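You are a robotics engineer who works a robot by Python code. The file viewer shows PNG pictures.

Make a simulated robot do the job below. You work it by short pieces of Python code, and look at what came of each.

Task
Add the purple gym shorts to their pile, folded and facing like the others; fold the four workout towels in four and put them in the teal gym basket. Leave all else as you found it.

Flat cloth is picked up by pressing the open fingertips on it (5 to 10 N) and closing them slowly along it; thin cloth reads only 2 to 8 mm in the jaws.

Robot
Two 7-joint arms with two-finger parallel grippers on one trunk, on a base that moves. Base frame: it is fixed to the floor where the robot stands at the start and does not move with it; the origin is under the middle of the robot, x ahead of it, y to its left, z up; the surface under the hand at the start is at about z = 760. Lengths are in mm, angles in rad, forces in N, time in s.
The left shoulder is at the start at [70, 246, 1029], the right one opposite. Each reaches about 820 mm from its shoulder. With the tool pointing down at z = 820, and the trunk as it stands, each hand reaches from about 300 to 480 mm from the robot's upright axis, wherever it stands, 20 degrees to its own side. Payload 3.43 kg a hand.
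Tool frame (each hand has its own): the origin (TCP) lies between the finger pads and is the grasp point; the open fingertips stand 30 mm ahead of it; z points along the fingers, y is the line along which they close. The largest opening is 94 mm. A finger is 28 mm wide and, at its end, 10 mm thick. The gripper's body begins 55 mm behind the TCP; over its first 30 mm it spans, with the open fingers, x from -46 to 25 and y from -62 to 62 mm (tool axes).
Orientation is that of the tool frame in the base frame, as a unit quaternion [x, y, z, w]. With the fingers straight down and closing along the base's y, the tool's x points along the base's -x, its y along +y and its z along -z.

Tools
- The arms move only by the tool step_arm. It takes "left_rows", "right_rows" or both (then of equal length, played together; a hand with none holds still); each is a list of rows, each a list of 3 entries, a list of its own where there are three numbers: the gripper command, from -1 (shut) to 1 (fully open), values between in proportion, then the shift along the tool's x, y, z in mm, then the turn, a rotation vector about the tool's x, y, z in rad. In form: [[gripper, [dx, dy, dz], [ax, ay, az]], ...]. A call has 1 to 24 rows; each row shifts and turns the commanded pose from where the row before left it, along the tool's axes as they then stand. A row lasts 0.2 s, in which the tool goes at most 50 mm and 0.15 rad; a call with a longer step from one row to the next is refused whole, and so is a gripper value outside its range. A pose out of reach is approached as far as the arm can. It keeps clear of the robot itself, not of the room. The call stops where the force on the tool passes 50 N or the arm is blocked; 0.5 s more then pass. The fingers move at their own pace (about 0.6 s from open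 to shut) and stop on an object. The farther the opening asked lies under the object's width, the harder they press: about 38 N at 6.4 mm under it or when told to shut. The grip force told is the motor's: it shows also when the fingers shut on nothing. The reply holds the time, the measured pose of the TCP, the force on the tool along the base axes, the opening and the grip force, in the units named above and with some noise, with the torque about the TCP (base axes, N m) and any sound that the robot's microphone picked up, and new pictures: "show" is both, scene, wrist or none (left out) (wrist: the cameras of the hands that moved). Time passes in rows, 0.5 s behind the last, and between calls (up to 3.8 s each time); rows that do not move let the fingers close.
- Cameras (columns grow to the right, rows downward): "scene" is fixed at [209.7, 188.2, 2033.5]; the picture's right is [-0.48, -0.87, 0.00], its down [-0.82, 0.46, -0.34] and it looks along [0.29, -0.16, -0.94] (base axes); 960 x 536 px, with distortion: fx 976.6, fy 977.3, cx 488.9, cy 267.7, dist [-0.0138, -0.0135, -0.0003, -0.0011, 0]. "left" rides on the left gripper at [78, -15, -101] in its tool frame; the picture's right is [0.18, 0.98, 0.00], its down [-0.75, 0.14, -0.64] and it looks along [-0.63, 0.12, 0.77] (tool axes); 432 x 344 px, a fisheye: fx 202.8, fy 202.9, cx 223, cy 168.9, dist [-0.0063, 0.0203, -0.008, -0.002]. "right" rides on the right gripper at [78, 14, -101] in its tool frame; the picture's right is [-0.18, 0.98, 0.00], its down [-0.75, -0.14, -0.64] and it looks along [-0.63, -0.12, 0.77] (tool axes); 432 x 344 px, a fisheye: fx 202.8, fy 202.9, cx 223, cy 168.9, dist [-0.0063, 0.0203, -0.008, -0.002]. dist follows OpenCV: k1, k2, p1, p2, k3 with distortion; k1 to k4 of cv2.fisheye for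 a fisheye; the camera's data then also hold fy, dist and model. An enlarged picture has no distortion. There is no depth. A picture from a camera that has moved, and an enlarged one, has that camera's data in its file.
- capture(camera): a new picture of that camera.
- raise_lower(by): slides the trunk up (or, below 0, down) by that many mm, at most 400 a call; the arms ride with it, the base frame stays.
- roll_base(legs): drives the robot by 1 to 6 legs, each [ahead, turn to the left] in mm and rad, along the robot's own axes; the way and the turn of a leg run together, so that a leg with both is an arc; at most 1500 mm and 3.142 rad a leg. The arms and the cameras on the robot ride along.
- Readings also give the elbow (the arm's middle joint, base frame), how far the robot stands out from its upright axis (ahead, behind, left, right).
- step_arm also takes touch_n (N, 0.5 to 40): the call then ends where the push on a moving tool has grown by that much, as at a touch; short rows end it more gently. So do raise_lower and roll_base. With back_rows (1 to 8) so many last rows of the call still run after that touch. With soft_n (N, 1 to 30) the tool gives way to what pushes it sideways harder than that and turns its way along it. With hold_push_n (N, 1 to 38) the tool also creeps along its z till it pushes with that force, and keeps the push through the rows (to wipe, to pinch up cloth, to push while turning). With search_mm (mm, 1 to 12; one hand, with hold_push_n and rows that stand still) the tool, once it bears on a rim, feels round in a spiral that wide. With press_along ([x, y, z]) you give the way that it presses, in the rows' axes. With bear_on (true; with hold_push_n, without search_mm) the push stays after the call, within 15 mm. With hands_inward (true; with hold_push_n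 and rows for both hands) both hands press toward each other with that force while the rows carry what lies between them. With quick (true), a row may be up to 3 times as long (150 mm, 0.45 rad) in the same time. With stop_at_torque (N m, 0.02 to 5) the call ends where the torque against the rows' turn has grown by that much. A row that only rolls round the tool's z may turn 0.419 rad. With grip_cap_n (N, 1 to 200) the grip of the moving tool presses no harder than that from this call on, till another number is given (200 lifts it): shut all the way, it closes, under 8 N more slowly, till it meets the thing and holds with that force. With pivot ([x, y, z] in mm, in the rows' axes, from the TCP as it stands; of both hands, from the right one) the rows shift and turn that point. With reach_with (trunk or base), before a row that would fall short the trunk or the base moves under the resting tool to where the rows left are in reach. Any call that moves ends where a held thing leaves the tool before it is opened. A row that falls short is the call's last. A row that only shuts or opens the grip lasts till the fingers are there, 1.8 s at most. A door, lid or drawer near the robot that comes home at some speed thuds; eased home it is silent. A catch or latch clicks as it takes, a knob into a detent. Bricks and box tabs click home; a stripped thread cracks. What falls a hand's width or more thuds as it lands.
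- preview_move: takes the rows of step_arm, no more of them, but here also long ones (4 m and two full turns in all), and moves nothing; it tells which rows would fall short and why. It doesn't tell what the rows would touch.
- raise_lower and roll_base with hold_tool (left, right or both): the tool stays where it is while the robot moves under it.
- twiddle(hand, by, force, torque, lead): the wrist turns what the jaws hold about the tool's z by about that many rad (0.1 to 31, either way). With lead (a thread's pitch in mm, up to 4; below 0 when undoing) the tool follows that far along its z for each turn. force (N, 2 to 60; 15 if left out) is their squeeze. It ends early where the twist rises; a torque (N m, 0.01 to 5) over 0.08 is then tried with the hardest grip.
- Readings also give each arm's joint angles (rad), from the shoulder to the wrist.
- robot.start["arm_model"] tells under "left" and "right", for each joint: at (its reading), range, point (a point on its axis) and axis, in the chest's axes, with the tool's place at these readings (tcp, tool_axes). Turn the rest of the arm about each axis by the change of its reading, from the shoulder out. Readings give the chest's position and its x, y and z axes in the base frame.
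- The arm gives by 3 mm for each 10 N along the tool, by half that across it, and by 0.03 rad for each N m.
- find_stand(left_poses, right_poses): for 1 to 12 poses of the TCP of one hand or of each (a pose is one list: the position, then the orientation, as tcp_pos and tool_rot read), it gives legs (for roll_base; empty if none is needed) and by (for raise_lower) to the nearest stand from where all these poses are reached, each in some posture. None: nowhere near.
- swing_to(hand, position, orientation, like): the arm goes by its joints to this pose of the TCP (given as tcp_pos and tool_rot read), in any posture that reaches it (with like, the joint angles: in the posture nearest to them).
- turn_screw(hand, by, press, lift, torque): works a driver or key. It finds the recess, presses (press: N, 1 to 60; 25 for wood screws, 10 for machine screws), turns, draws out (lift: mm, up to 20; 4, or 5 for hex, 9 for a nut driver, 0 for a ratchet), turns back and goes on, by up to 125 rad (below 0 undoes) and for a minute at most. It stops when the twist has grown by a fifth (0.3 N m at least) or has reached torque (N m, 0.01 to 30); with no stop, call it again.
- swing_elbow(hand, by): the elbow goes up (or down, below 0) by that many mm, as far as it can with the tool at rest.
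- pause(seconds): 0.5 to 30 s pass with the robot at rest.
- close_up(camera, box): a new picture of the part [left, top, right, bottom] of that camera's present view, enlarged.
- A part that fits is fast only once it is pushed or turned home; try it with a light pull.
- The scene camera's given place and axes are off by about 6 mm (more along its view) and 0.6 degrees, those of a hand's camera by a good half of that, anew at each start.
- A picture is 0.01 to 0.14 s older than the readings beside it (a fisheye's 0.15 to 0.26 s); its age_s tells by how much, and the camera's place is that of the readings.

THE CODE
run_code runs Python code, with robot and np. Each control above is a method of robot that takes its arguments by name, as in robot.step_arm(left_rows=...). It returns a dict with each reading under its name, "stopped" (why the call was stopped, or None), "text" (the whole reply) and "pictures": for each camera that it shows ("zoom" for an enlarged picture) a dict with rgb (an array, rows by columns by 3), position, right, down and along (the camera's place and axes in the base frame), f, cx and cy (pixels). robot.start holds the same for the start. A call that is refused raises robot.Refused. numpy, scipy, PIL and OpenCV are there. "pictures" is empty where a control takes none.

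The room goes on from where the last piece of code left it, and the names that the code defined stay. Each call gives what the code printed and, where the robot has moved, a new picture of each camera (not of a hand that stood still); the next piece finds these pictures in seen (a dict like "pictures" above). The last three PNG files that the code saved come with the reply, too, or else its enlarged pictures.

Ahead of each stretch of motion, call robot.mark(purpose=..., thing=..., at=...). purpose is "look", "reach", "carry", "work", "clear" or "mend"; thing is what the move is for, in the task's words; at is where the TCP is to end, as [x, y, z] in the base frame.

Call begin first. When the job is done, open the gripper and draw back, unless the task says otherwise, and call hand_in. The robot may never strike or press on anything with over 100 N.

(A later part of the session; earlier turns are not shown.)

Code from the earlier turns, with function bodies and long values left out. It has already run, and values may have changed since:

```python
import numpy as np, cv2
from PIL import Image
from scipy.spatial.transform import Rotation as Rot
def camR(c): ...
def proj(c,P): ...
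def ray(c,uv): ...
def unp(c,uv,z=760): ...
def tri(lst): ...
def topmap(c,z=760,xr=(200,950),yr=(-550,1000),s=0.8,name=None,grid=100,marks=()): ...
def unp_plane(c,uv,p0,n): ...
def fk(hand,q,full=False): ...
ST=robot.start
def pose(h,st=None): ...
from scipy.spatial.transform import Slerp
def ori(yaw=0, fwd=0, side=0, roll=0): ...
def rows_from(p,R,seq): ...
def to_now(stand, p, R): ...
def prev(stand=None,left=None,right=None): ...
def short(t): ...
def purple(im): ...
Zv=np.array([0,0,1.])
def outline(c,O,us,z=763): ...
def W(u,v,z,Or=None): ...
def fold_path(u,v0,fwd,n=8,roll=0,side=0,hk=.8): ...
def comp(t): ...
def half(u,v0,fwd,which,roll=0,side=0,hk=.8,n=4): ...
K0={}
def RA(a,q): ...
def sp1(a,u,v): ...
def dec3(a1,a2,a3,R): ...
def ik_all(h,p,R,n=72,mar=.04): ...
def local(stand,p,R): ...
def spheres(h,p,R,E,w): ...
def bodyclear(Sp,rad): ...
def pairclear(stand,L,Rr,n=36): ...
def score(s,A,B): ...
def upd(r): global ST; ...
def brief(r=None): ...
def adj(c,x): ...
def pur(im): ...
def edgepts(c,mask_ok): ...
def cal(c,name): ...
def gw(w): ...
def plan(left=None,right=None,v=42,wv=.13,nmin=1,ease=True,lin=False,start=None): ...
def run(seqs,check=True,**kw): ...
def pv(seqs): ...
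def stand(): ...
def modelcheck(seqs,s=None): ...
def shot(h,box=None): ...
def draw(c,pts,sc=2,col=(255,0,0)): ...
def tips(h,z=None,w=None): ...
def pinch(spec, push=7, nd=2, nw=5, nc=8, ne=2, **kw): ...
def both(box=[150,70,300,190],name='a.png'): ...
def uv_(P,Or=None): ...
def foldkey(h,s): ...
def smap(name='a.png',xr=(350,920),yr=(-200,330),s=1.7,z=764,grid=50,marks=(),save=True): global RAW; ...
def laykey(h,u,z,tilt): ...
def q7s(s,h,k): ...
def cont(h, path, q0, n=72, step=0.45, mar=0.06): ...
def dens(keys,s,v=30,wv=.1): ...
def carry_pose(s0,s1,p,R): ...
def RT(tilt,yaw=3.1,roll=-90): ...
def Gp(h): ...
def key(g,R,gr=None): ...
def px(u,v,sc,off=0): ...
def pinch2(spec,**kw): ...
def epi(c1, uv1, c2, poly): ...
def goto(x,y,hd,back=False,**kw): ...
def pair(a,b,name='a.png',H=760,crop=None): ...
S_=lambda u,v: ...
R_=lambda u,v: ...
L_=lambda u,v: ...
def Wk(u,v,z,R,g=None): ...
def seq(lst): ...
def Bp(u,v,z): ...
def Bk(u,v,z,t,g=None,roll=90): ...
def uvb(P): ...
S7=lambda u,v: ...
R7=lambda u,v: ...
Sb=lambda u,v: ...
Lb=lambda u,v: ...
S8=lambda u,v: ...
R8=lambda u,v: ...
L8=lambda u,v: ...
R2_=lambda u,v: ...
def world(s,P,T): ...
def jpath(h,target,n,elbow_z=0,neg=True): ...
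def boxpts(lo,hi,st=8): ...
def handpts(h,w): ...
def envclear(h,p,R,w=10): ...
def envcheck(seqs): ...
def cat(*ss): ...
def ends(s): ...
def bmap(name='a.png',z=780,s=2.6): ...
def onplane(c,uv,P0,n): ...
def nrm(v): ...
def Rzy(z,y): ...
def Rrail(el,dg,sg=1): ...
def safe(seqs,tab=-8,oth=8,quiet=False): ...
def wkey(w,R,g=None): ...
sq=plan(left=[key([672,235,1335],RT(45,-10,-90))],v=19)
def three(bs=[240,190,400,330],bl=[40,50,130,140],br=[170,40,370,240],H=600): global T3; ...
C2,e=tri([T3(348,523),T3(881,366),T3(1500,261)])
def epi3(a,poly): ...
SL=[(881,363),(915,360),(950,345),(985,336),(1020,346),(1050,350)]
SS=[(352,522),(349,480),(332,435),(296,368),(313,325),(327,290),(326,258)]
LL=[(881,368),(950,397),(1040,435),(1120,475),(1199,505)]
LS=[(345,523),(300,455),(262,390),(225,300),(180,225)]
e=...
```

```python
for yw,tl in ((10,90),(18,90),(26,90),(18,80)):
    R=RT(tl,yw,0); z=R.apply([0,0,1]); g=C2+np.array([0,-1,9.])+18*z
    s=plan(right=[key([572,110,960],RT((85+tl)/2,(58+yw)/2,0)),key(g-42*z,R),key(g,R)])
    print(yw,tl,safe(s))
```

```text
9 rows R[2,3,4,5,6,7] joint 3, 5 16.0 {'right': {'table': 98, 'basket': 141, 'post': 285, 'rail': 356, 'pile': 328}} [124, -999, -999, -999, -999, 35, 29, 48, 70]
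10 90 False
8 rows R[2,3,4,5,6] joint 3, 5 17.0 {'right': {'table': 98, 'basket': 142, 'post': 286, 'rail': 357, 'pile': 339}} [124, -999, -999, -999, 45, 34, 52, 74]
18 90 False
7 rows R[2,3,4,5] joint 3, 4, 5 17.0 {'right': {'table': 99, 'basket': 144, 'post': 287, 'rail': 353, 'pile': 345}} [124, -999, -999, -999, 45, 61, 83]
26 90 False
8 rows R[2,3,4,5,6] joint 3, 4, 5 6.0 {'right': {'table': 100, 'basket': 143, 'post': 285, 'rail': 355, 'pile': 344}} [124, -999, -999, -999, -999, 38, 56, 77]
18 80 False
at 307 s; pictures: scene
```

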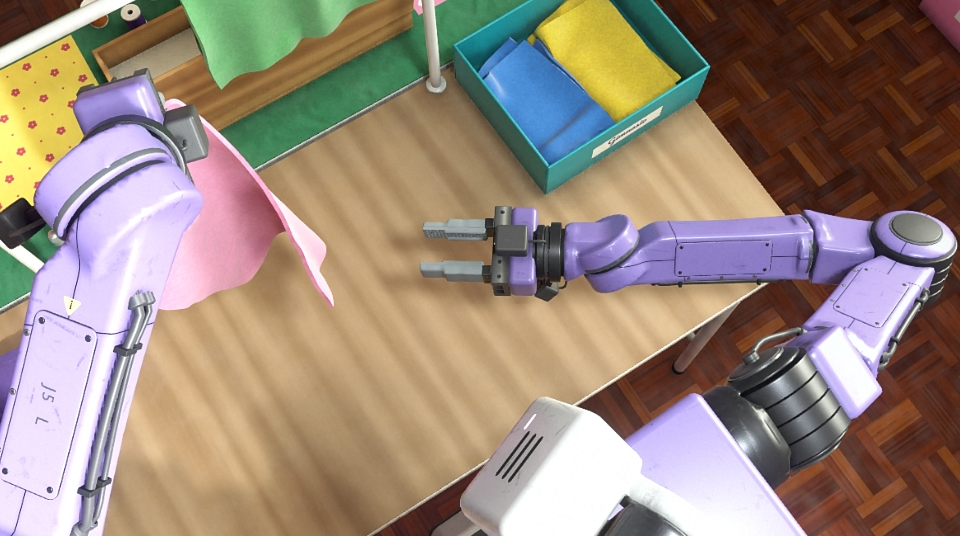

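```python
def iks(h,g,R,n=24):
    s=stand(); p,Rl_=local(s,*key(g,R)[:2]); Q,E,w=ik_all(h,p,Rl_,n)
    print(h,np.round(g),'dist',round(float(np.linalg.norm(w-K0[h]['S']))))
    for q,e in zip(Q,E): print('  ',np.round(q,2),np.round(world(s,e,np.eye(3))[0]))
print(ST['right_joint angles'])
iks('right',[596,185,973],RT(90,18,0))
iks('right',[640,130,973],RT(90,50,0))
iks('right',[640,-50,1000],RT(45,20,90))
iks('right',[612,-52,781],RT(55,20,90))
```

```text
[0.257, 1.216, 2.45, 2.414, -2.876, -0.143, 0.843]
right [596 185 973] dist 336
   [ 0.53  0.27  1.86  2.21  2.82 -1.62  1.6 ] [ 392. -195.  850.]
   [ 0.3   0.19  2.01  2.21  2.64 -1.41  1.37] [ 334. -177.  819.]
   [ 0.08  0.07  2.13  2.21  2.48 -1.19  1.15] [ 273. -150.  803.]
   [-0.12 -0.07  2.21  2.21  2.35 -0.97  0.93] [ 213. -116.  805.]
   [-0.32 -0.23  2.28  2.21  2.26 -0.74  0.71] [159. -79. 822.]
   [ 2.37 -0.31  0.85  2.21 -1.94 -1.98 -2.92] [ 425.  -31. 1272.]
   [ 1.77  0.13  1.07  2.21 -2.31 -2.27  2.91] [ 522. -143. 1136.]
   [ 1.55  0.23  1.2   2.21 -2.53 -2.24  2.66] [ 525. -172. 1074.]
   [ 1.3   0.3   1.35  2.21 -2.77 -2.14  2.39] [ 512. -192. 1010.]
   [ 1.05  0.34  1.53  2.21 -1.2   2.   -2.35] [ 485. -203.  949.]
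   [ 0.79  0.33  1.7   2.21 -1.25  1.82 -2.44] [ 444. -204.  894.]
   [ 0.53  0.27  1.86  2.21 -1.29  1.62 -2.51] [ 392. -195.  850.]
   [ 0.3   0.19  2.01  2.21 -1.31  1.41 -2.58] [ 334. -177.  819.]
   [ 0.08  0.07  2.13  2.21 -1.31  1.19 -2.65] [ 273. -150.  803.]
   [-0.12 -0.07  2.21  2.21 -1.3   0.97 -2.72] [ 213. -116.  805.]
   [-0.32 -0.23  2.28  2.21 -1.26  0.74 -2.82] [159. -79. 822.]
   [ 2.37 -0.31  0.85  2.21 -0.1   1.98 -1.08] [ 425.  -31. 1272.]
   [ 2.18 -0.15  0.89  2.21 -0.35  2.13 -1.35] [ 470.  -71. 1239.]
   [ 1.98 -0.    0.97  2.21 -0.59  2.23 -1.63] [ 504. -109. 1192.]
   [ 1.77  0.13  1.07  2.21 -0.81  2.27 -1.88] [ 522. -143. 1136.]
   [ 1.55  0.23  1.2   2.21 -0.98  2.24 -2.08] [ 525. -172. 1074.]
   [ 1.3   0.3   1.35  2.21 -1.11  2.14 -2.23] [ 512. -192. 1010.]
right [640 130 973] dist 313
   [ 2.1   0.61  0.64  2.3   2.76 -1.14  2.82] [ 474. -288. 1197.]
   [ 1.88  0.79  0.86  2.3   2.7  -0.97  2.55] [ 467. -328. 1140.]
   [ 1.55  0.92  1.18  2.3   2.7  -0.8   2.25] [ 450. -354. 1077.]
   [ 1.13  0.97  1.6   2.3   2.77 -0.65  1.89] [ 425. -364. 1012.]
   [ 2.1   0.61  0.64  2.3  -1.01  1.14 -0.95] [ 474. -288. 1197.]
   [ 1.88  0.79  0.86  2.3  -0.96  0.97 -1.11] [ 467. -328. 1140.]
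   [ 1.55  0.92  1.18  2.3  -0.86  0.8  -1.31] [ 450. -354. 1077.]
   [ 1.13  0.97  1.6   2.3  -0.71  0.65 -1.58] [ 425. -364. 1012.]
   [ 0.71  0.91  2.02  2.3  -0.46  0.54 -1.97] [ 394. -357.  950.]
   [ 0.4   0.77  2.32  2.3  -0.12  0.5  -2.46] [ 358. -333.  894.]
   [ 2.52 -0.31  0.24  2.3  -0.95  1.76 -0.39] [ 409.  -46. 1296.]
   [ 2.45 -0.07  0.3   2.3  -1.    1.63 -0.53] [ 438. -111. 1295.]
   [ 2.36  0.17  0.38  2.3  -1.02  1.48 -0.67] [ 459. -175. 1277.]
   [ 2.25  0.39  0.49  2.3  -1.03  1.31 -0.8 ] [ 471. -235. 1244.]
right [ 640  -50 1000] dist 272
   [ 2.87  0.94  0.49  2.44 -1.61 -0.88 -0.11] [ 329. -377. 1259.]
   [ 2.56  1.15  0.81  2.44 -1.6  -1.14 -0.12] [ 351. -404. 1195.]
   [ 1.89  1.26  1.49  2.44 -1.59 -1.41 -0.13] [ 370. -414. 1126.]
   [ 1.15  1.18  2.24  2.44 -1.59 -1.67 -0.14] [ 386. -405. 1055.]
   [2.87 0.94 0.49 2.44 1.06 0.88 2.57] [ 329. -377. 1259.]
   [2.56 1.15 0.81 2.44 0.92 1.14 2.4 ] [ 351. -404. 1195.]
   [1.89 1.26 1.49 2.44 0.75 1.41 2.21] [ 370. -414. 1126.]
   [1.15 1.18 2.24 2.44 0.55 1.67 2.  ] [ 386. -405. 1055.]
   [-0.58  1.99 -2.33  2.44 -1.6  -1.14 -0.12] [ 351. -404. 1195.]
   [-0.58  1.99 -2.33  2.44  0.92  1.14  2.4 ] [ 351. -404. 1195.]
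right [612 -52 781] dist 281
   [ 2.19  0.15  0.13  2.41 -0.52  1.33 -2.22] [ 488. -176. 1234.]
   [ 2.15  0.41  0.2   2.41 -0.52  1.29 -2.45] [ 485. -245. 1213.]
   [ 2.08  0.66  0.29  2.41 -0.52  1.24 -2.69] [ 469. -307. 1180.]
   [ 1.95  0.9   0.43  2.41 -0.5   1.19 -2.94] [ 442. -358. 1137.]
   [ 1.11  1.25  1.3   2.41 -0.42  1.11  2.83] [ 361. -414. 1033.]
   [ 0.33  1.22  2.11  2.41 -0.38  1.08  2.55] [ 313. -415.  979.]
   [ 2.23 -0.36  0.02  2.41 -0.49  1.4  -1.75] [ 458.  -36. 1234.]
   [ 2.21 -0.1   0.07  2.41 -0.51  1.37 -1.98] [ 479. -105. 1241.]
   [ 2.84  2.33 -0.37  2.41 -0.28  1.06  1.99] [ 219. -363.  885.]
at 307 s; pictures: none, as the robot has not moved
```

```python
def pvk(h,ks):
    return comp(robot.preview_move(**{h+'_rows':rows_from(*pose(h),[(k[0],k[1],0.) for k in ks])})['text'])
def rightseq(Cc,hd,pit,ft,x0=625,yr=-35,roll=0):
    R=RT(90+pit,hd,roll); z=R.apply([0,0,1]); g=np.array(Cc)+[0,0,6]+17*z; dg=pit+15; fr=90 if roll==0 else -90
    ks=[key(g-45*z,R),key(g,R),key([x0+10,yr+40,1020],RT(45,4+dg+10,fr*.7 if roll==0 else -120)),key([x0,yr,1000],RT(30,4+dg,fr)),key([x0+118,yr+8,872],RT(25,4+dg,fr)),
        key([x0+60,yr+4,850],RT((25+ft)/2,4+dg,fr)),key([x0+15,yr,783],RT(ft,4+dg,fr)),key([x0-15,yr-10,810],RT(ft,4+dg,fr)),key([x0+30,60,850],RT(15,4+dg,45 if roll==0 else -45)),key([x0+68,160,770],ori(4.4)),key([x0+68,160,1000],ori(4.4)),Bk(120,-60,1062,28),Bk(300,-60,1060,66),Bk(42,-60,820,3)]
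    return ks
for Cc in ([620,130,965],[650,120,1050]):
  for hd in (25,45,65):
    for pit in (0,25):
        print(Cc,hd,pit,[pvk('right',rightseq(Cc,hd,pit,ft)) for ft in (35,50)])
```

```text
[620, 130, 965] 25 0 ['R[1,2,3] joint 3, 5 66.0', 'R[1,2,3] joint 3, 5 66.0']
[620, 130, 965] 25 25 ['R[1,2,3] joint 3, 5 71.0', 'R[1,2,3] joint 3, 5 71.0']
[620, 130, 965] 45 0 ['R[1] joint 3, 5 19.0', 'R[1] joint 3, 5 19.0']
[620, 130, 965] 45 25 ['R[1,2,3] joint 3, 5 54.0', 'R[1,2,3] joint 3, 5 54.0']
[620, 130, 965] 65 0 ['every row is in reach', 'every row is in reach']
[620, 130, 965] 65 25 ['R[3,4,9,10,11,12] joint 1, 5 14.0', 'R[3,4] joint 1, 5 14.0']
[650, 120, 1050] 25 0 ['R[1,2,3] joint 3, 4, 5 83.0', 'R[1,2,3] joint 3, 4, 5 83.0']
[650, 120, 1050] 25 25 ['R[1,2,3] joint 3, 5 98.0', 'R[1,2,3] joint 3, 5 98.0']
[650, 120, 1050] 45 0 ['every row is in reach', 'every row is in reach']
[650, 120, 1050] 45 25 ['R[1,2,3] joint 3, 5 83.0', 'R[1,2,3] joint 3, 5 83.0']
[650, 120, 1050] 65 0 ['every row is in reach', 'every row is in reach']
[650, 120, 1050] 65 25 ['R[3,4,9,10,11,12] joint 1, 5 13.0', 'R[3,4] joint 1, 5 13.0']
at 307 s; pictures: scene
```

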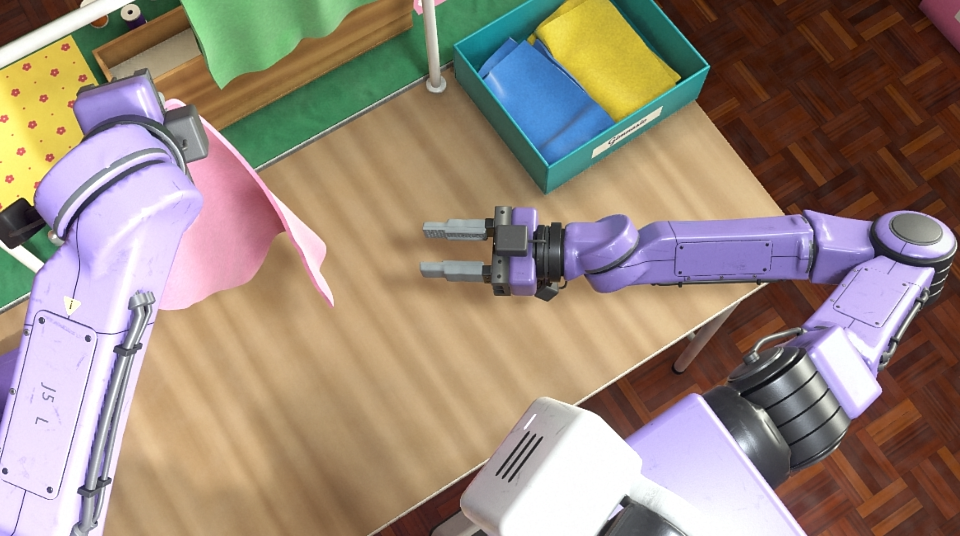

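```python
for hd in (48,53,58): print(hd,pvk('right',rightseq([645,120,970],hd,0,50)))
sq=plan(left=[key([690,218,1340],RT(45,28,-90))],v=19,wv=.065)
if safe(sq):
    robot.mark(purpose='carry',thing='pink workout towel',at=[float(x) for x in sq['left'][-1][0]])
    print(run(sq)); brief()
```

```text
48 every row is in reach
53 every row is in reach
58 every row is in reach
12 rows every row is in reach {'left': {'table': 577, 'basket': 590, 'post': 270, 'rail': 202, 'pile': 587}} [122, 119, 115, 111, 106, 101, 96, 91, 85, 80, 74, 71]
rows 12 err {'left': 0.8} stop None ["left joints allow a turn about the tool's z of: [3.665, -3.142]", 'stops so far: 1, the hardest at 53 N']
True
t=309.4 stop=None base=[141.9, 82.8, 0.088] chest z=1092.8
 left: p=[671.5, 208.8, 1361.1] F=[0.7, -2.1, -0.7] w=2.5 gf=37.6 q=[2.719, 0.084, 1.051, 1.025, -0.525, -1.958, 0.148] el=[322.0, 343.0, 1352.0]
 right: p=[585.4, 30.0, 949.0] F=[-1.3, 2.3, -0.3] w=38.5 gf=0.1 q=[0.251, 1.215, 2.452, 2.41, -2.88, -0.141, 0.841] el=[311.0, -417.0, 984.0]
at 309 s; pictures: scene, left
```

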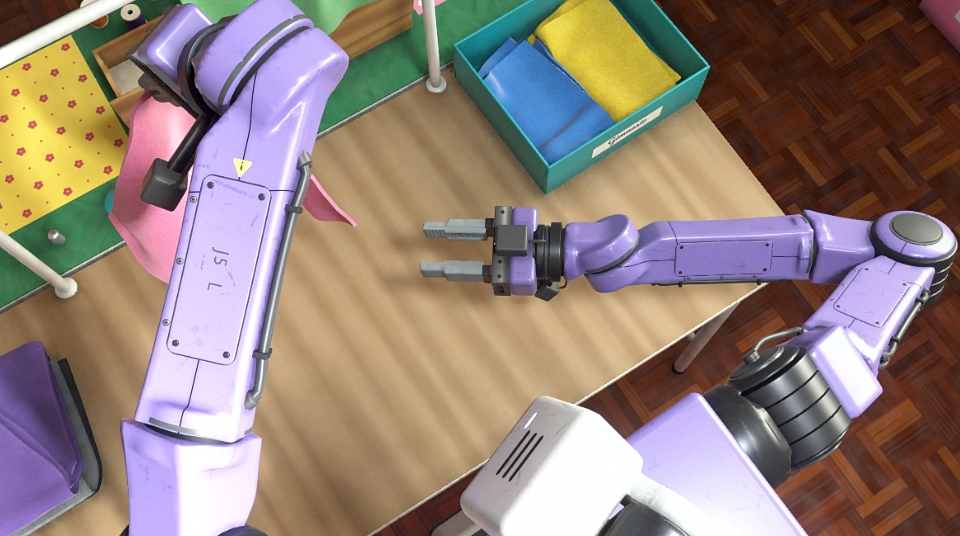

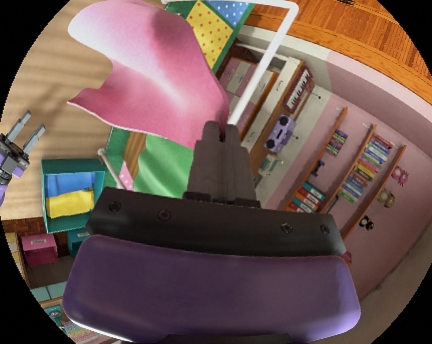

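```python
cs,cl,cr=three([290,150,450,290],[40,50,130,140],[130,40,300,210])
```

```text
at 313 s; pictures: a.png
```

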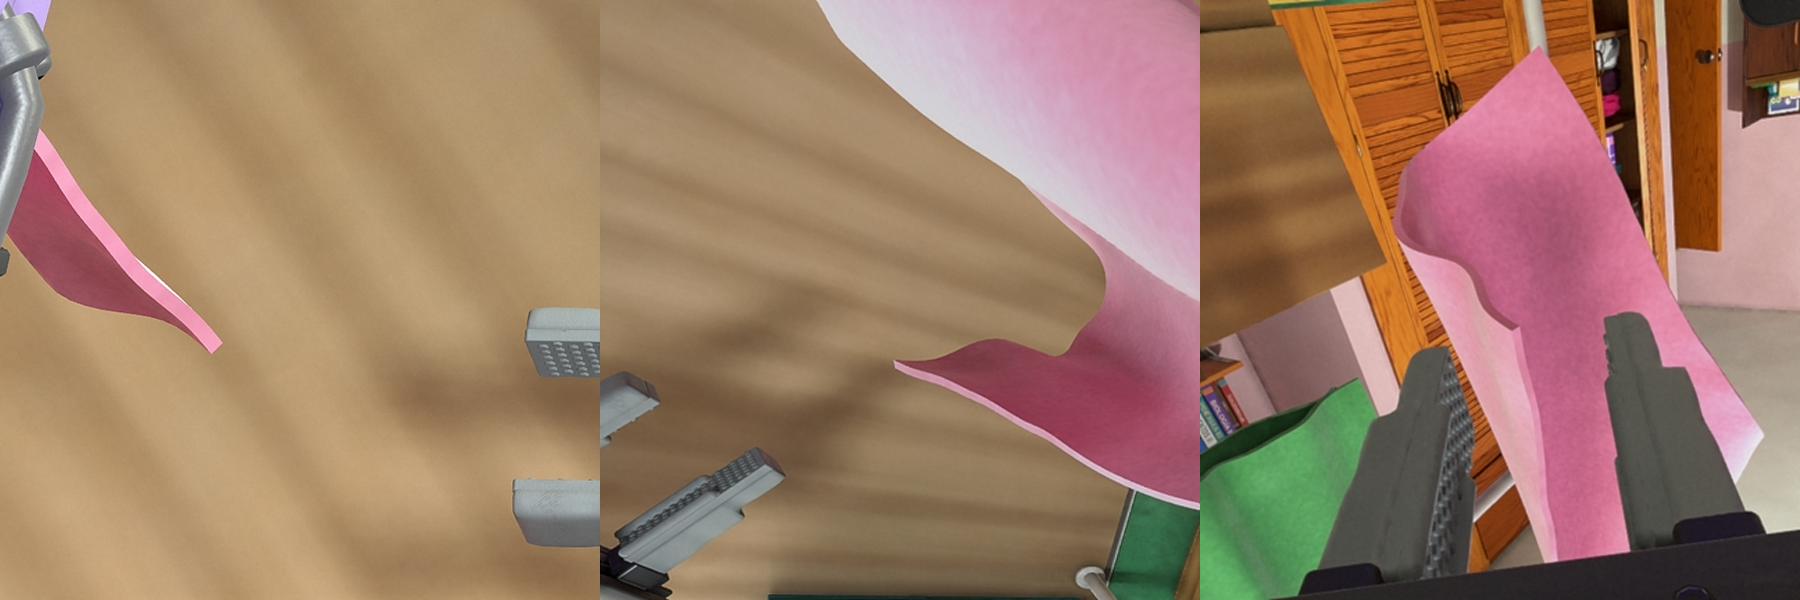

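```python
C2,e=tri([T3(217,348),T3(895,364),T3(1515,329)]); print(C2,e,np.round(pose('right')[1].inv().apply(C2-Gp('right')),1))
SL=[(895,361),(930,358),(965,346),(1000,339),(1030,348),(1060,355)]
for a in [(1495,312),(1482,290),(1470,268),(1440,255)]:
    q,e2=epi3(a,SL); print('short',np.round(q-C2),e2)
LL=[(895,366),(960,393),(1050,435),(1130,477),(1199,505)]
for a in [(1520,365),(1528,395),(1535,450),(1545,510)]:
    q,e2=epi3(a,LL); print('long',np.round(q-C2),e2)
cs,cl,cr=three([290,150,450,290],[40,50,130,140],[130,40,300,210])
```

```text
[656.3 120.5 964.5] [0.7, 0.7, 0.5] [-25.7 -12.4  82.4]
short [37. 35.  8.] 0.0
short [38. 30. -4.] 0.0
short [ 20.   5. -23.] 0.0
short [ 59.  31. -21.] 0.2
long [ 4.  3. 18.] 0.4
long [ 5.  7. 35.] 0.1
long [14. 14. 72.] 0.2
long [ 23.  23. 120.] 0.5
at 313 s; pictures: a.png
```

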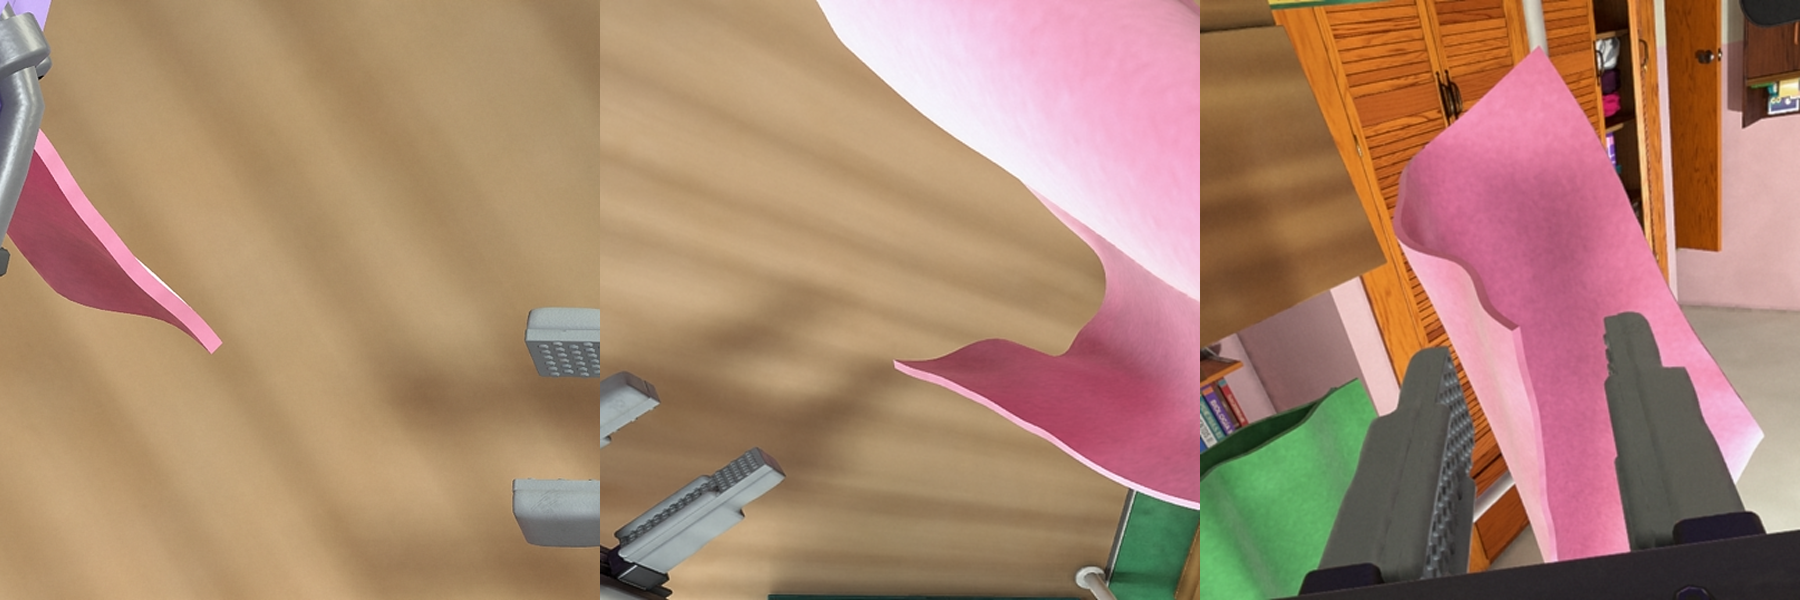

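```python
Rq=RT(90,50,0); zq=Rq.apply([0,0,1]); gq=C2+20*np.array([np.cos(np.radians(36)),np.sin(np.radians(36)),0])+[0,0,7]
print(np.round(Rq.inv().apply(C2-gq),1))
s=plan(right=[key(gq-42*zq,Rq),key(gq,Rq)],v=28)
s['right']+=seq([(gq,Rq,34),(gq,Rq,16),(gq,Rq,-1),(gq,Rq,-1)])
if safe(s):
    robot.mark(purpose='reach',thing='pink workout towel',at=[float(x) for x in s['right'][-1][0]])
    print(run(s)); brief()
    cs,cl,cr=three([280,150,440,290],[40,50,130,140],[140,50,300,210])
```

```text
[  7.    4.8 -19.4]
10 rows every row is in reach {'right': {'table': 101, 'basket': 132, 'post': 249, 'rail': 291, 'pile': 412}} [72, 72, 72, 72, 72, 72, 72, 72, 72, 72]
rows 10 err {'right': 0.8} stop None ["right joints allow a turn about the tool's z of: [2.618, -3.665]", 'stops so far: 1, the hardest at 53 N']
True
t=315.4 stop=None base=[141.9, 82.8, 0.088] chest z=1092.6
 left: p=[671.3, 208.8, 1361.0] F=[0.2, -2.5, -0.3] w=2.5 gf=37.4 q=[2.719, 0.084, 1.052, 1.025, -0.525, -1.958, 0.148] el=[322.0, 343.0, 1352.0]
 right: p=[653.1, 109.0, 972.2] F=[-1.8, 2.3, -0.4] w=3.1 gf=37.7 q=[0.398, 0.677, 2.393, 2.187, -2.817, -0.452, 0.684] el=[363.0, -313.0, 882.0]
at 316 s; pictures: scene, right, a.png
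```

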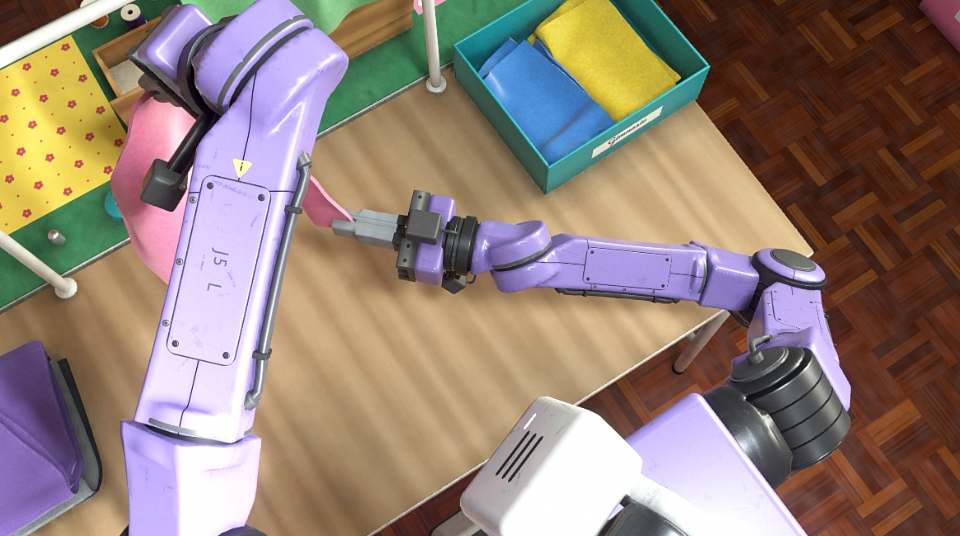

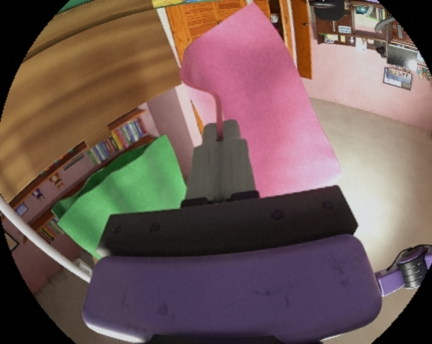

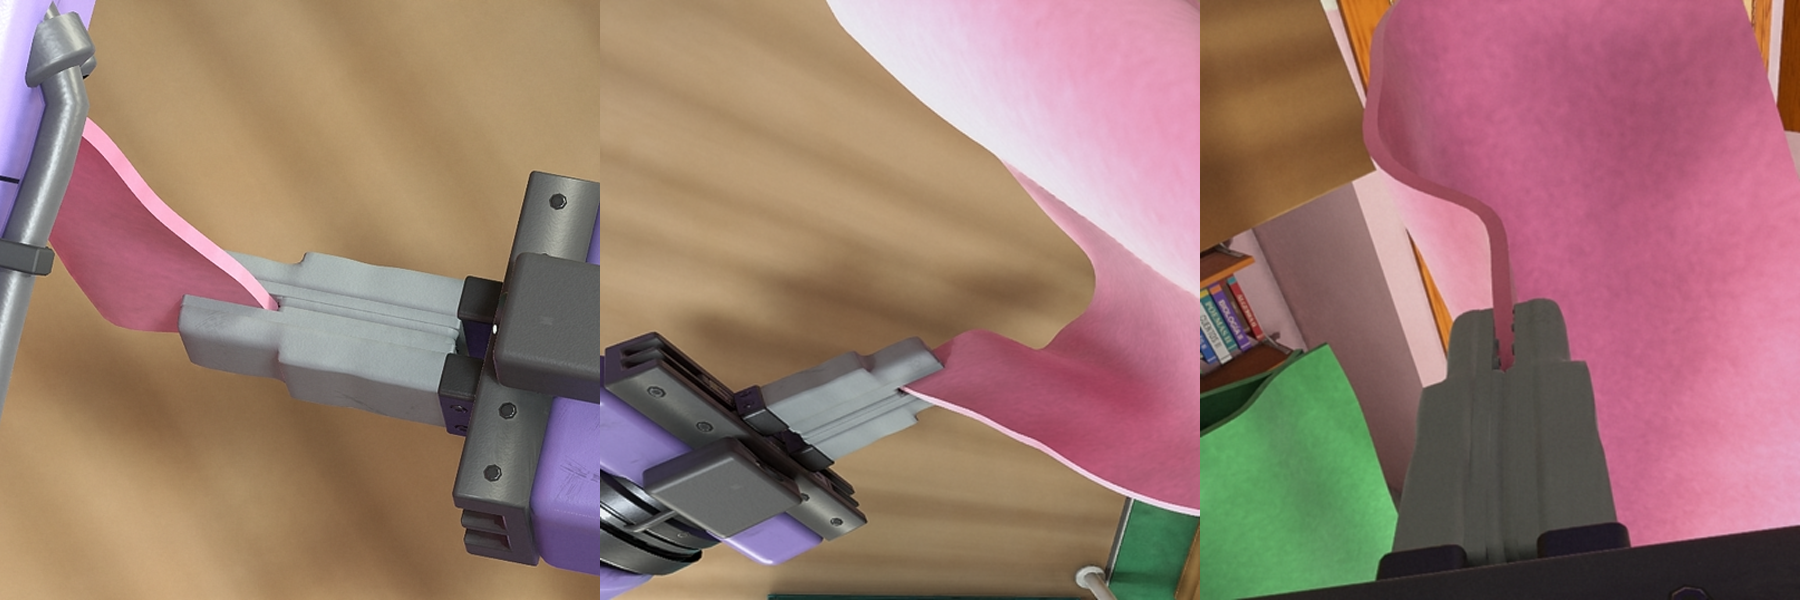

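```python
HD=4.0; Us=np.array([np.cos(np.radians(HD)),np.sin(np.radians(HD)),0]); Vs=np.array([-Us[1],Us[0],0])
def Rcl(h,dg,phi,pit=0,roll=None):
    # dg: angle of the fingers from the towel's width direction toward the other hand; phi: turn about the long edge; pit: extra dip
    roll=roll if roll is not None else (-90 if h=='left' else 90)
    return Rot.from_rotvec(Vs*np.radians(phi))*RT(90-pit,HD+(-dg if h=='left' else dg),roll)
Os=np.array([618.,165,0]); SEP=386; ab={'left':(15.4,9.2),'right':(11.6,17.7)}; DG={'left':65,'right':14}
def Gs(h,u,z,sep=None,db=0):
    sep=sep or SEP; mid=(ab['right'][0]-ab['left'][0])/2
    return Os+u*Us+(mid+(sep/2 if h=='left' else -sep/2))*Vs+z*Zv
def hk(u,z,phi,pit=(0,0),sep=None,flat=0):
    out={}
    for i,h in enumerate(('left','right')):
        b=ab[h][1]-13.5
        out[h]=key(Gs(h,u+b*flat,z-b*(1-flat),sep),Rcl(h,DG[h],phi[i],pit[i]))
    return out
def plan2(ks,**kw): return plan(left=[k['left'] for k in ks],right=[k['right'] for k in ks],**kw)
k1=hk(-4,1015,(55,60),(10,0))
gl,gr=Gp('left'),Gp('right'); Rl,Rr=pose('left')[1],pose('right')[1]
def mixk(t,gr_,ang,d=380):
    v=np.array([-15*t+18*(1-t),d*np.cos(np.radians(ang)),d*np.sin(np.radians(ang))])
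    return {'right':key(gr_,Slerp([0,1],Rot.concatenate([Rr,k1['right'][1]]))(t)),'left':key(np.array(gr_)+v,Slerp([0,1],Rot.concatenate([Rl,k1['left'][1]]))(t))}
ks=[mixk(.33,[665,70,1005],50),mixk(.66,[650,10,1025],24),k1]
sqA=plan2(ks,v=36); print(safe(sqA))
print(np.round([np.linalg.norm((a[0]+a[1].apply([0,0,30]))-(b[0]+b[1].apply([0,0,30]))) for a,b in zip(sqA['left'],sqA['right'])]))
ksB=[hk(0,978,(55,60),(10,0)),hk(55,935,(55,60),(10,0)),hk(122,872,(45,55),(15,0)),hk(75,858,(30,50),(22,0),flat=.5),hk(35,825,(18,44),(28,0),flat=1),hk(14,783,(10,40),(32,0),flat=1)]
sqB=plan2(ksB,v=26,start=ends(sqA)); print(safe(cat(sqA,sqB)))
```

```text
14 rows every row is in reach {'left': {'table': 218, 'basket': 559, 'post': 183, 'rail': 172, 'pile': 160}, 'right': {'table': 119, 'basket': 139, 'post': 215, 'rail': 228, 'pile': 433}} [84, 103, 125, 143, 159, 174, 187, 196, 200, 199, 198, 196, 194, 191]
True
[378. 377. 377. 378. 381. 380. 380. 381. 379. 379. 380. 383. 385. 386.]
30 rows every row is in reach {'left': {'table': 17, 'basket': 515, 'post': 73, 'rail': 172, 'pile': 4}, 'right': {'table': 19, 'basket': 55, 'post': 121, 'rail': 228, 'pile': 433}} [84, 103, 125, 143, 159, 174, 187, 196, 200, 199, 198, 196, 194, 191, 192, 193, 194, 192, 189, 185, 168, 152, 142, 140, 137, 128, 115, 98, 83, 74]
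False
at 316 s; pictures: scene
```

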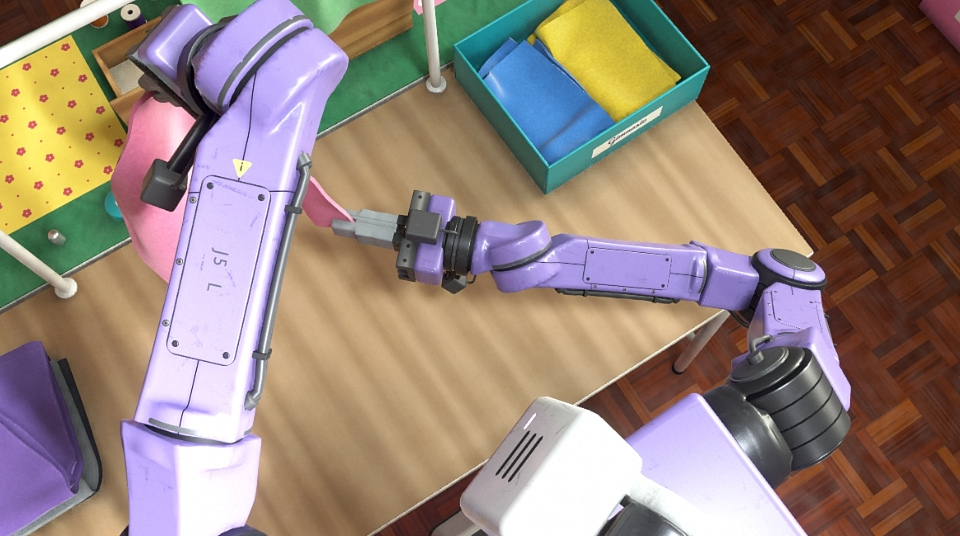

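```python
Os=np.array([618.,150,0])
k1=hk(-4,1015,(55,60),(10,0))
ks=[mixk(.33,[665,62,1005],50),mixk(.66,[650,-3,1025],24),k1]
sqA=plan2(ks,v=36)
ksB=[hk(0,978,(55,60),(10,0)),hk(55,935,(55,60),(10,0)),hk(122,872,(40,55),(18,0)),hk(75,858,(22,50),(28,0),flat=.5),hk(35,825,(10,44),(34,0),flat=1),hk(14,783,(2,40),(38,0),flat=1)]
sqB=plan2(ksB,v=26,start=ends(sqA))
if safe(cat(sqA,sqB)) and safe(sqA):
    robot.mark(purpose='work',thing='pink workout towel',at=[float(x) for x in sqA['right'][-1][0]])
    print(run(sqA)); brief()
```

```text
30 rows every row is in reach {'left': {'table': 21, 'basket': 497, 'post': 66, 'rail': 173, 'pile': 32}, 'right': {'table': 19, 'basket': 57, 'post': 118, 'rail': 229, 'pile': 434}} [83, 102, 123, 142, 157, 172, 185, 194, 200, 202, 201, 200, 198, 196, 196, 197, 198, 195, 192, 185, 169, 154, 148, 150, 150, 141, 126, 109, 93, 83]
14 rows every row is in reach {'left': {'table': 218, 'basket': 546, 'post': 187, 'rail': 173, 'pile': 163}, 'right': {'table': 119, 'basket': 138, 'post': 214, 'rail': 229, 'pile': 434}} [83, 102, 123, 142, 157, 172, 185, 194, 200, 202, 201, 200, 198, 196]
rows 14 err {'left': 0.4, 'right': 0.3} stop None ["left joints allow a turn about the tool's z of: [1.396, -5.236]", "right joints allow a turn about the tool's z of: [2.967, -3.142]", 'stops so far: 1, the hardest at 53 N']
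True
t=319.6 stop=None base=[141.9, 82.8, 0.088] chest z=1091.5
 left: p=[596.2, 366.8, 1032.3] F=[0.9, -2.0, 0.0] w=2.5 gf=37.6 q=[1.984, 1.395, 1.185, 1.841, -0.079, -1.299, -1.559] el=[239.0, 618.0, 1113.0]
 right: p=[613.3, -53.1, 1036.1] F=[-0.5, 1.3, 0.7] w=3.1 gf=38.1 q=[1.422, 1.148, 2.082, 2.3, -1.196, -1.744, 0.052] el=[401.0, -397.0, 1085.0]
at 320 s; pictures: scene, right, left
```

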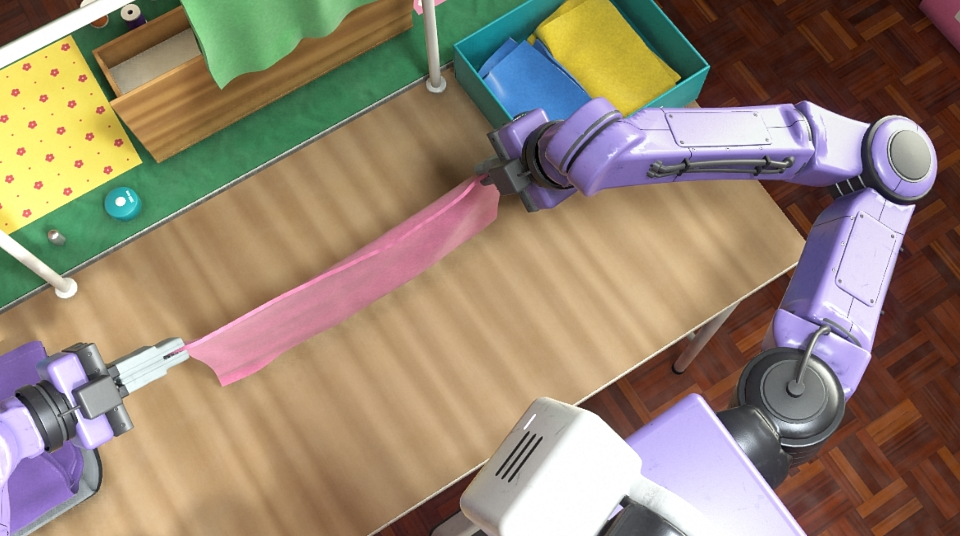

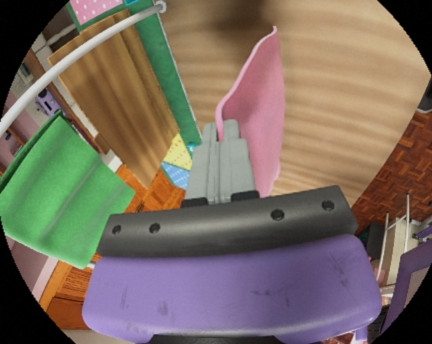

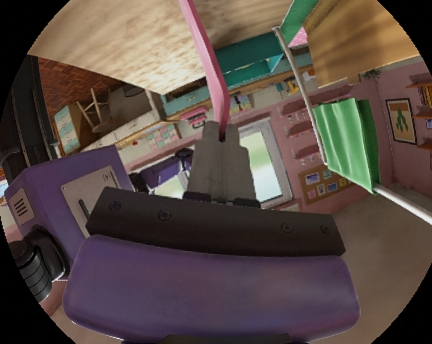

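```python
cs=shot('scene',[150,150,540,400]); cr=shot('right',[170,0,340,200]); print(pair(cs,cr,H=700),cs['rgb'].shape)
```

```text
1249 (538, 960, 3)
at 320 s; pictures: a.png
```

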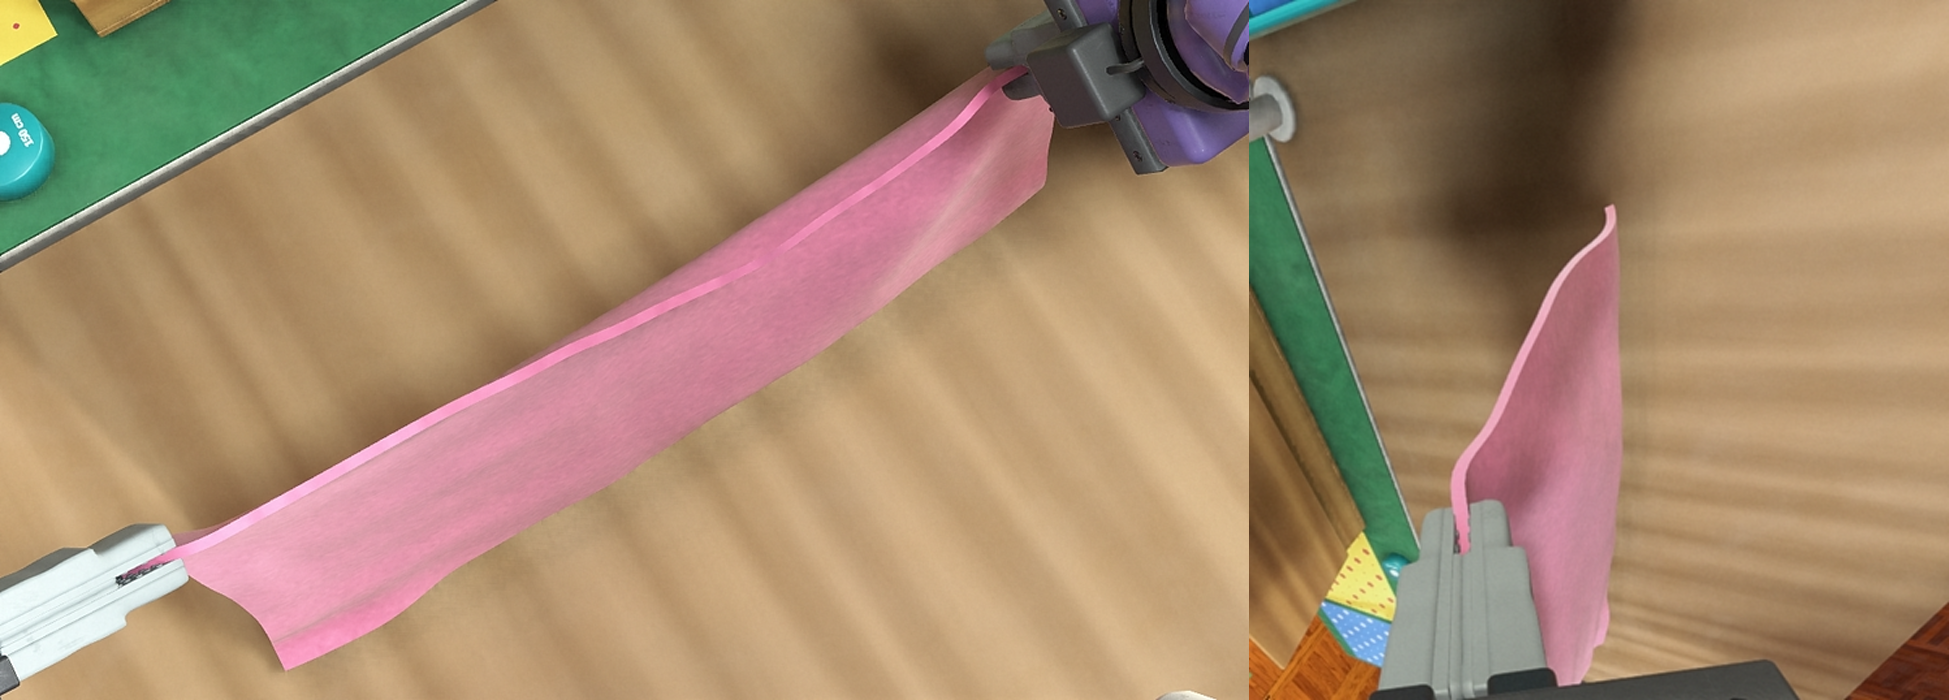

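```python
s1=538/700; s2=432/700
def uvs(P): P=np.atleast_2d(P)-Os; return np.c_[P@Us,P@Vs,P[:,2]].round(1)
for a_,b_ in (((1046,182),(1610-1249,206)),((286,669),(1604-1249,643))):
    p,e=tri([(cs,np.array(a_)*s1),(cr,np.array(b_)*s2)]); print(p,e,uvs(p))
print(uvs(unp(cs,np.array([(286,669),(450,575),(690,435),(880,310),(1046,182)])*s1,800)))
print(uvs(Gp('left')),uvs(Gp('right')))
```

```text
[646.9 -71.3 813.3] [0.5, 0.5] [[  13.4 -222.8  813.3]]
[608.7 348.1 792.6] [1.4, 1.4] [[  4.5 198.3 792.6]]
[[   3.6  197.6  800. ]
 [   1.8  113.3  800. ]
 [   0.1  -14.5  800. ]
 [   4.8 -122.9  800. ]
 [  17.4 -225.9  800. ]]
[[  -3.4  191.  1019.1]] [[  -4.3 -195.  1010.9]]
at 320 s; pictures: none, as the robot has not moved
```

```python
def hk(u,z,phi,pit=(0,0),sep=None,flat=0,dz=0):
    out={}
    for i,h in enumerate(('left','right')):
        b=ab[h][1]-13.5
        out[h]=key(Gs(h,u+b*flat,z-b*(1-flat)+(dz if h=='left' else -dz),sep),Rcl(h,DG[h],phi[i],pit[i]))
    return out
ksB=[hk(0,980,(55,60),(10,0),dz=4),hk(55,932,(55,60),(10,0),dz=4),hk(122,870,(42,55),(16,0),dz=3)]
sqB=plan2(ksB,v=24)
if safe(sqB):
    robot.mark(purpose='work',thing='pink workout towel',at=[float(x) for x in sqB['right'][-1][0]])
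    print(run(sqB)); brief()
    smap('a.png',(520,840),(-130,440),2.2,762)
```

```text
10 rows every row is in reach {'left': {'table': 89, 'basket': 506, 'post': 69, 'rail': 209, 'pile': 39}, 'right': {'table': 105, 'basket': 65, 'post': 116, 'rail': 243, 'pile': 555}} [195, 196, 198, 196, 193, 191, 178, 163, 151, 145]
rows 10 err {'left': 0.8, 'right': 0.9} stop None ["left joints allow a turn about the tool's z of: [1.047, -5.585]", "right joints allow a turn about the tool's z of: [3.316, -2.618]", 'stops so far: 1, the hardest at 53 N']
True
t=322.6 stop=None base=[141.9, 82.8, 0.088] chest z=1091.3
 left: p=[721.3, 375.0, 890.8] F=[0.9, -2.2, 0.1] w=2.5 gf=37.8 q=[1.599, 0.904, 1.187, 1.187, 0.119, -1.309, -2.15] el=[370.0, 561.0, 1086.0]
 right: p=[737.1, -44.7, 885.8] F=[-1.2, 1.7, 0.5] w=3.1 gf=37.8 q=[1.108, 0.958, 1.951, 1.923, -1.803, -1.292, -0.29] el=[429.0, -362.0, 1017.0]
at 323 s; pictures: scene, right, left, a.png
```

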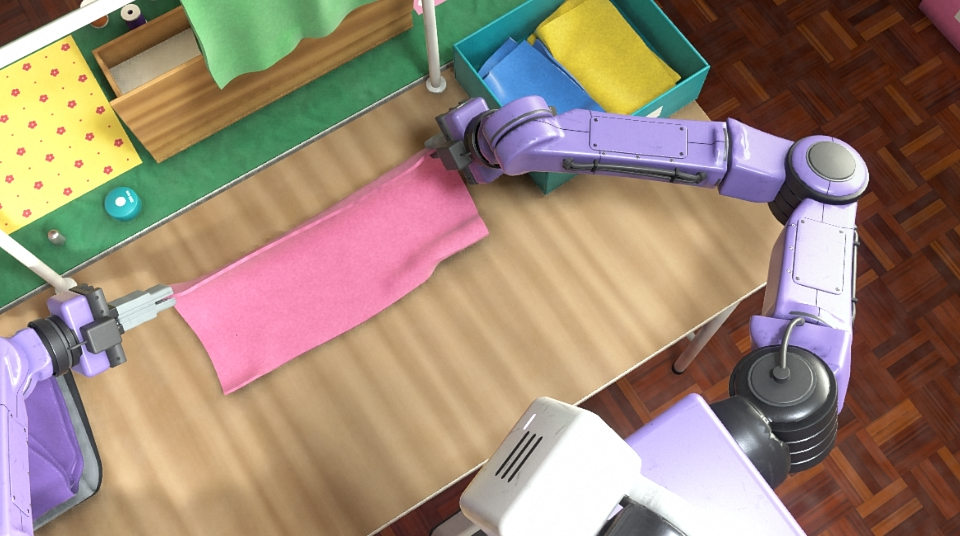

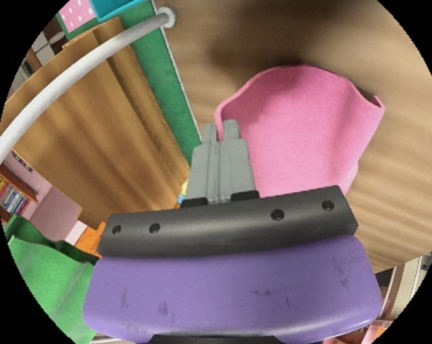

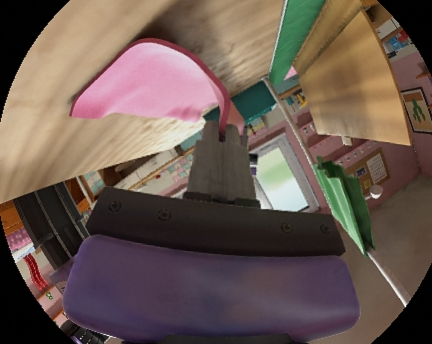

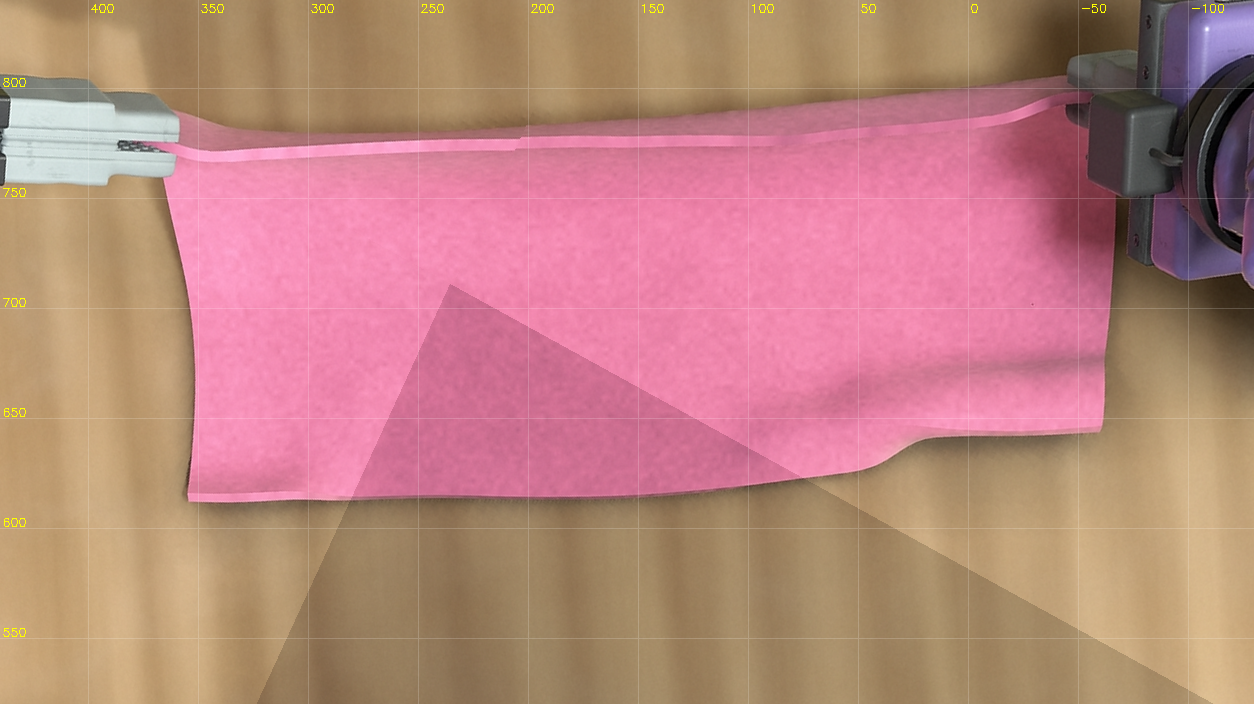

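```python
cs,cl,cr=three([400,190,520,300],[55,65,125,135],[325,65,405,145])
```

```text
at 323 s; pictures: a.png
```

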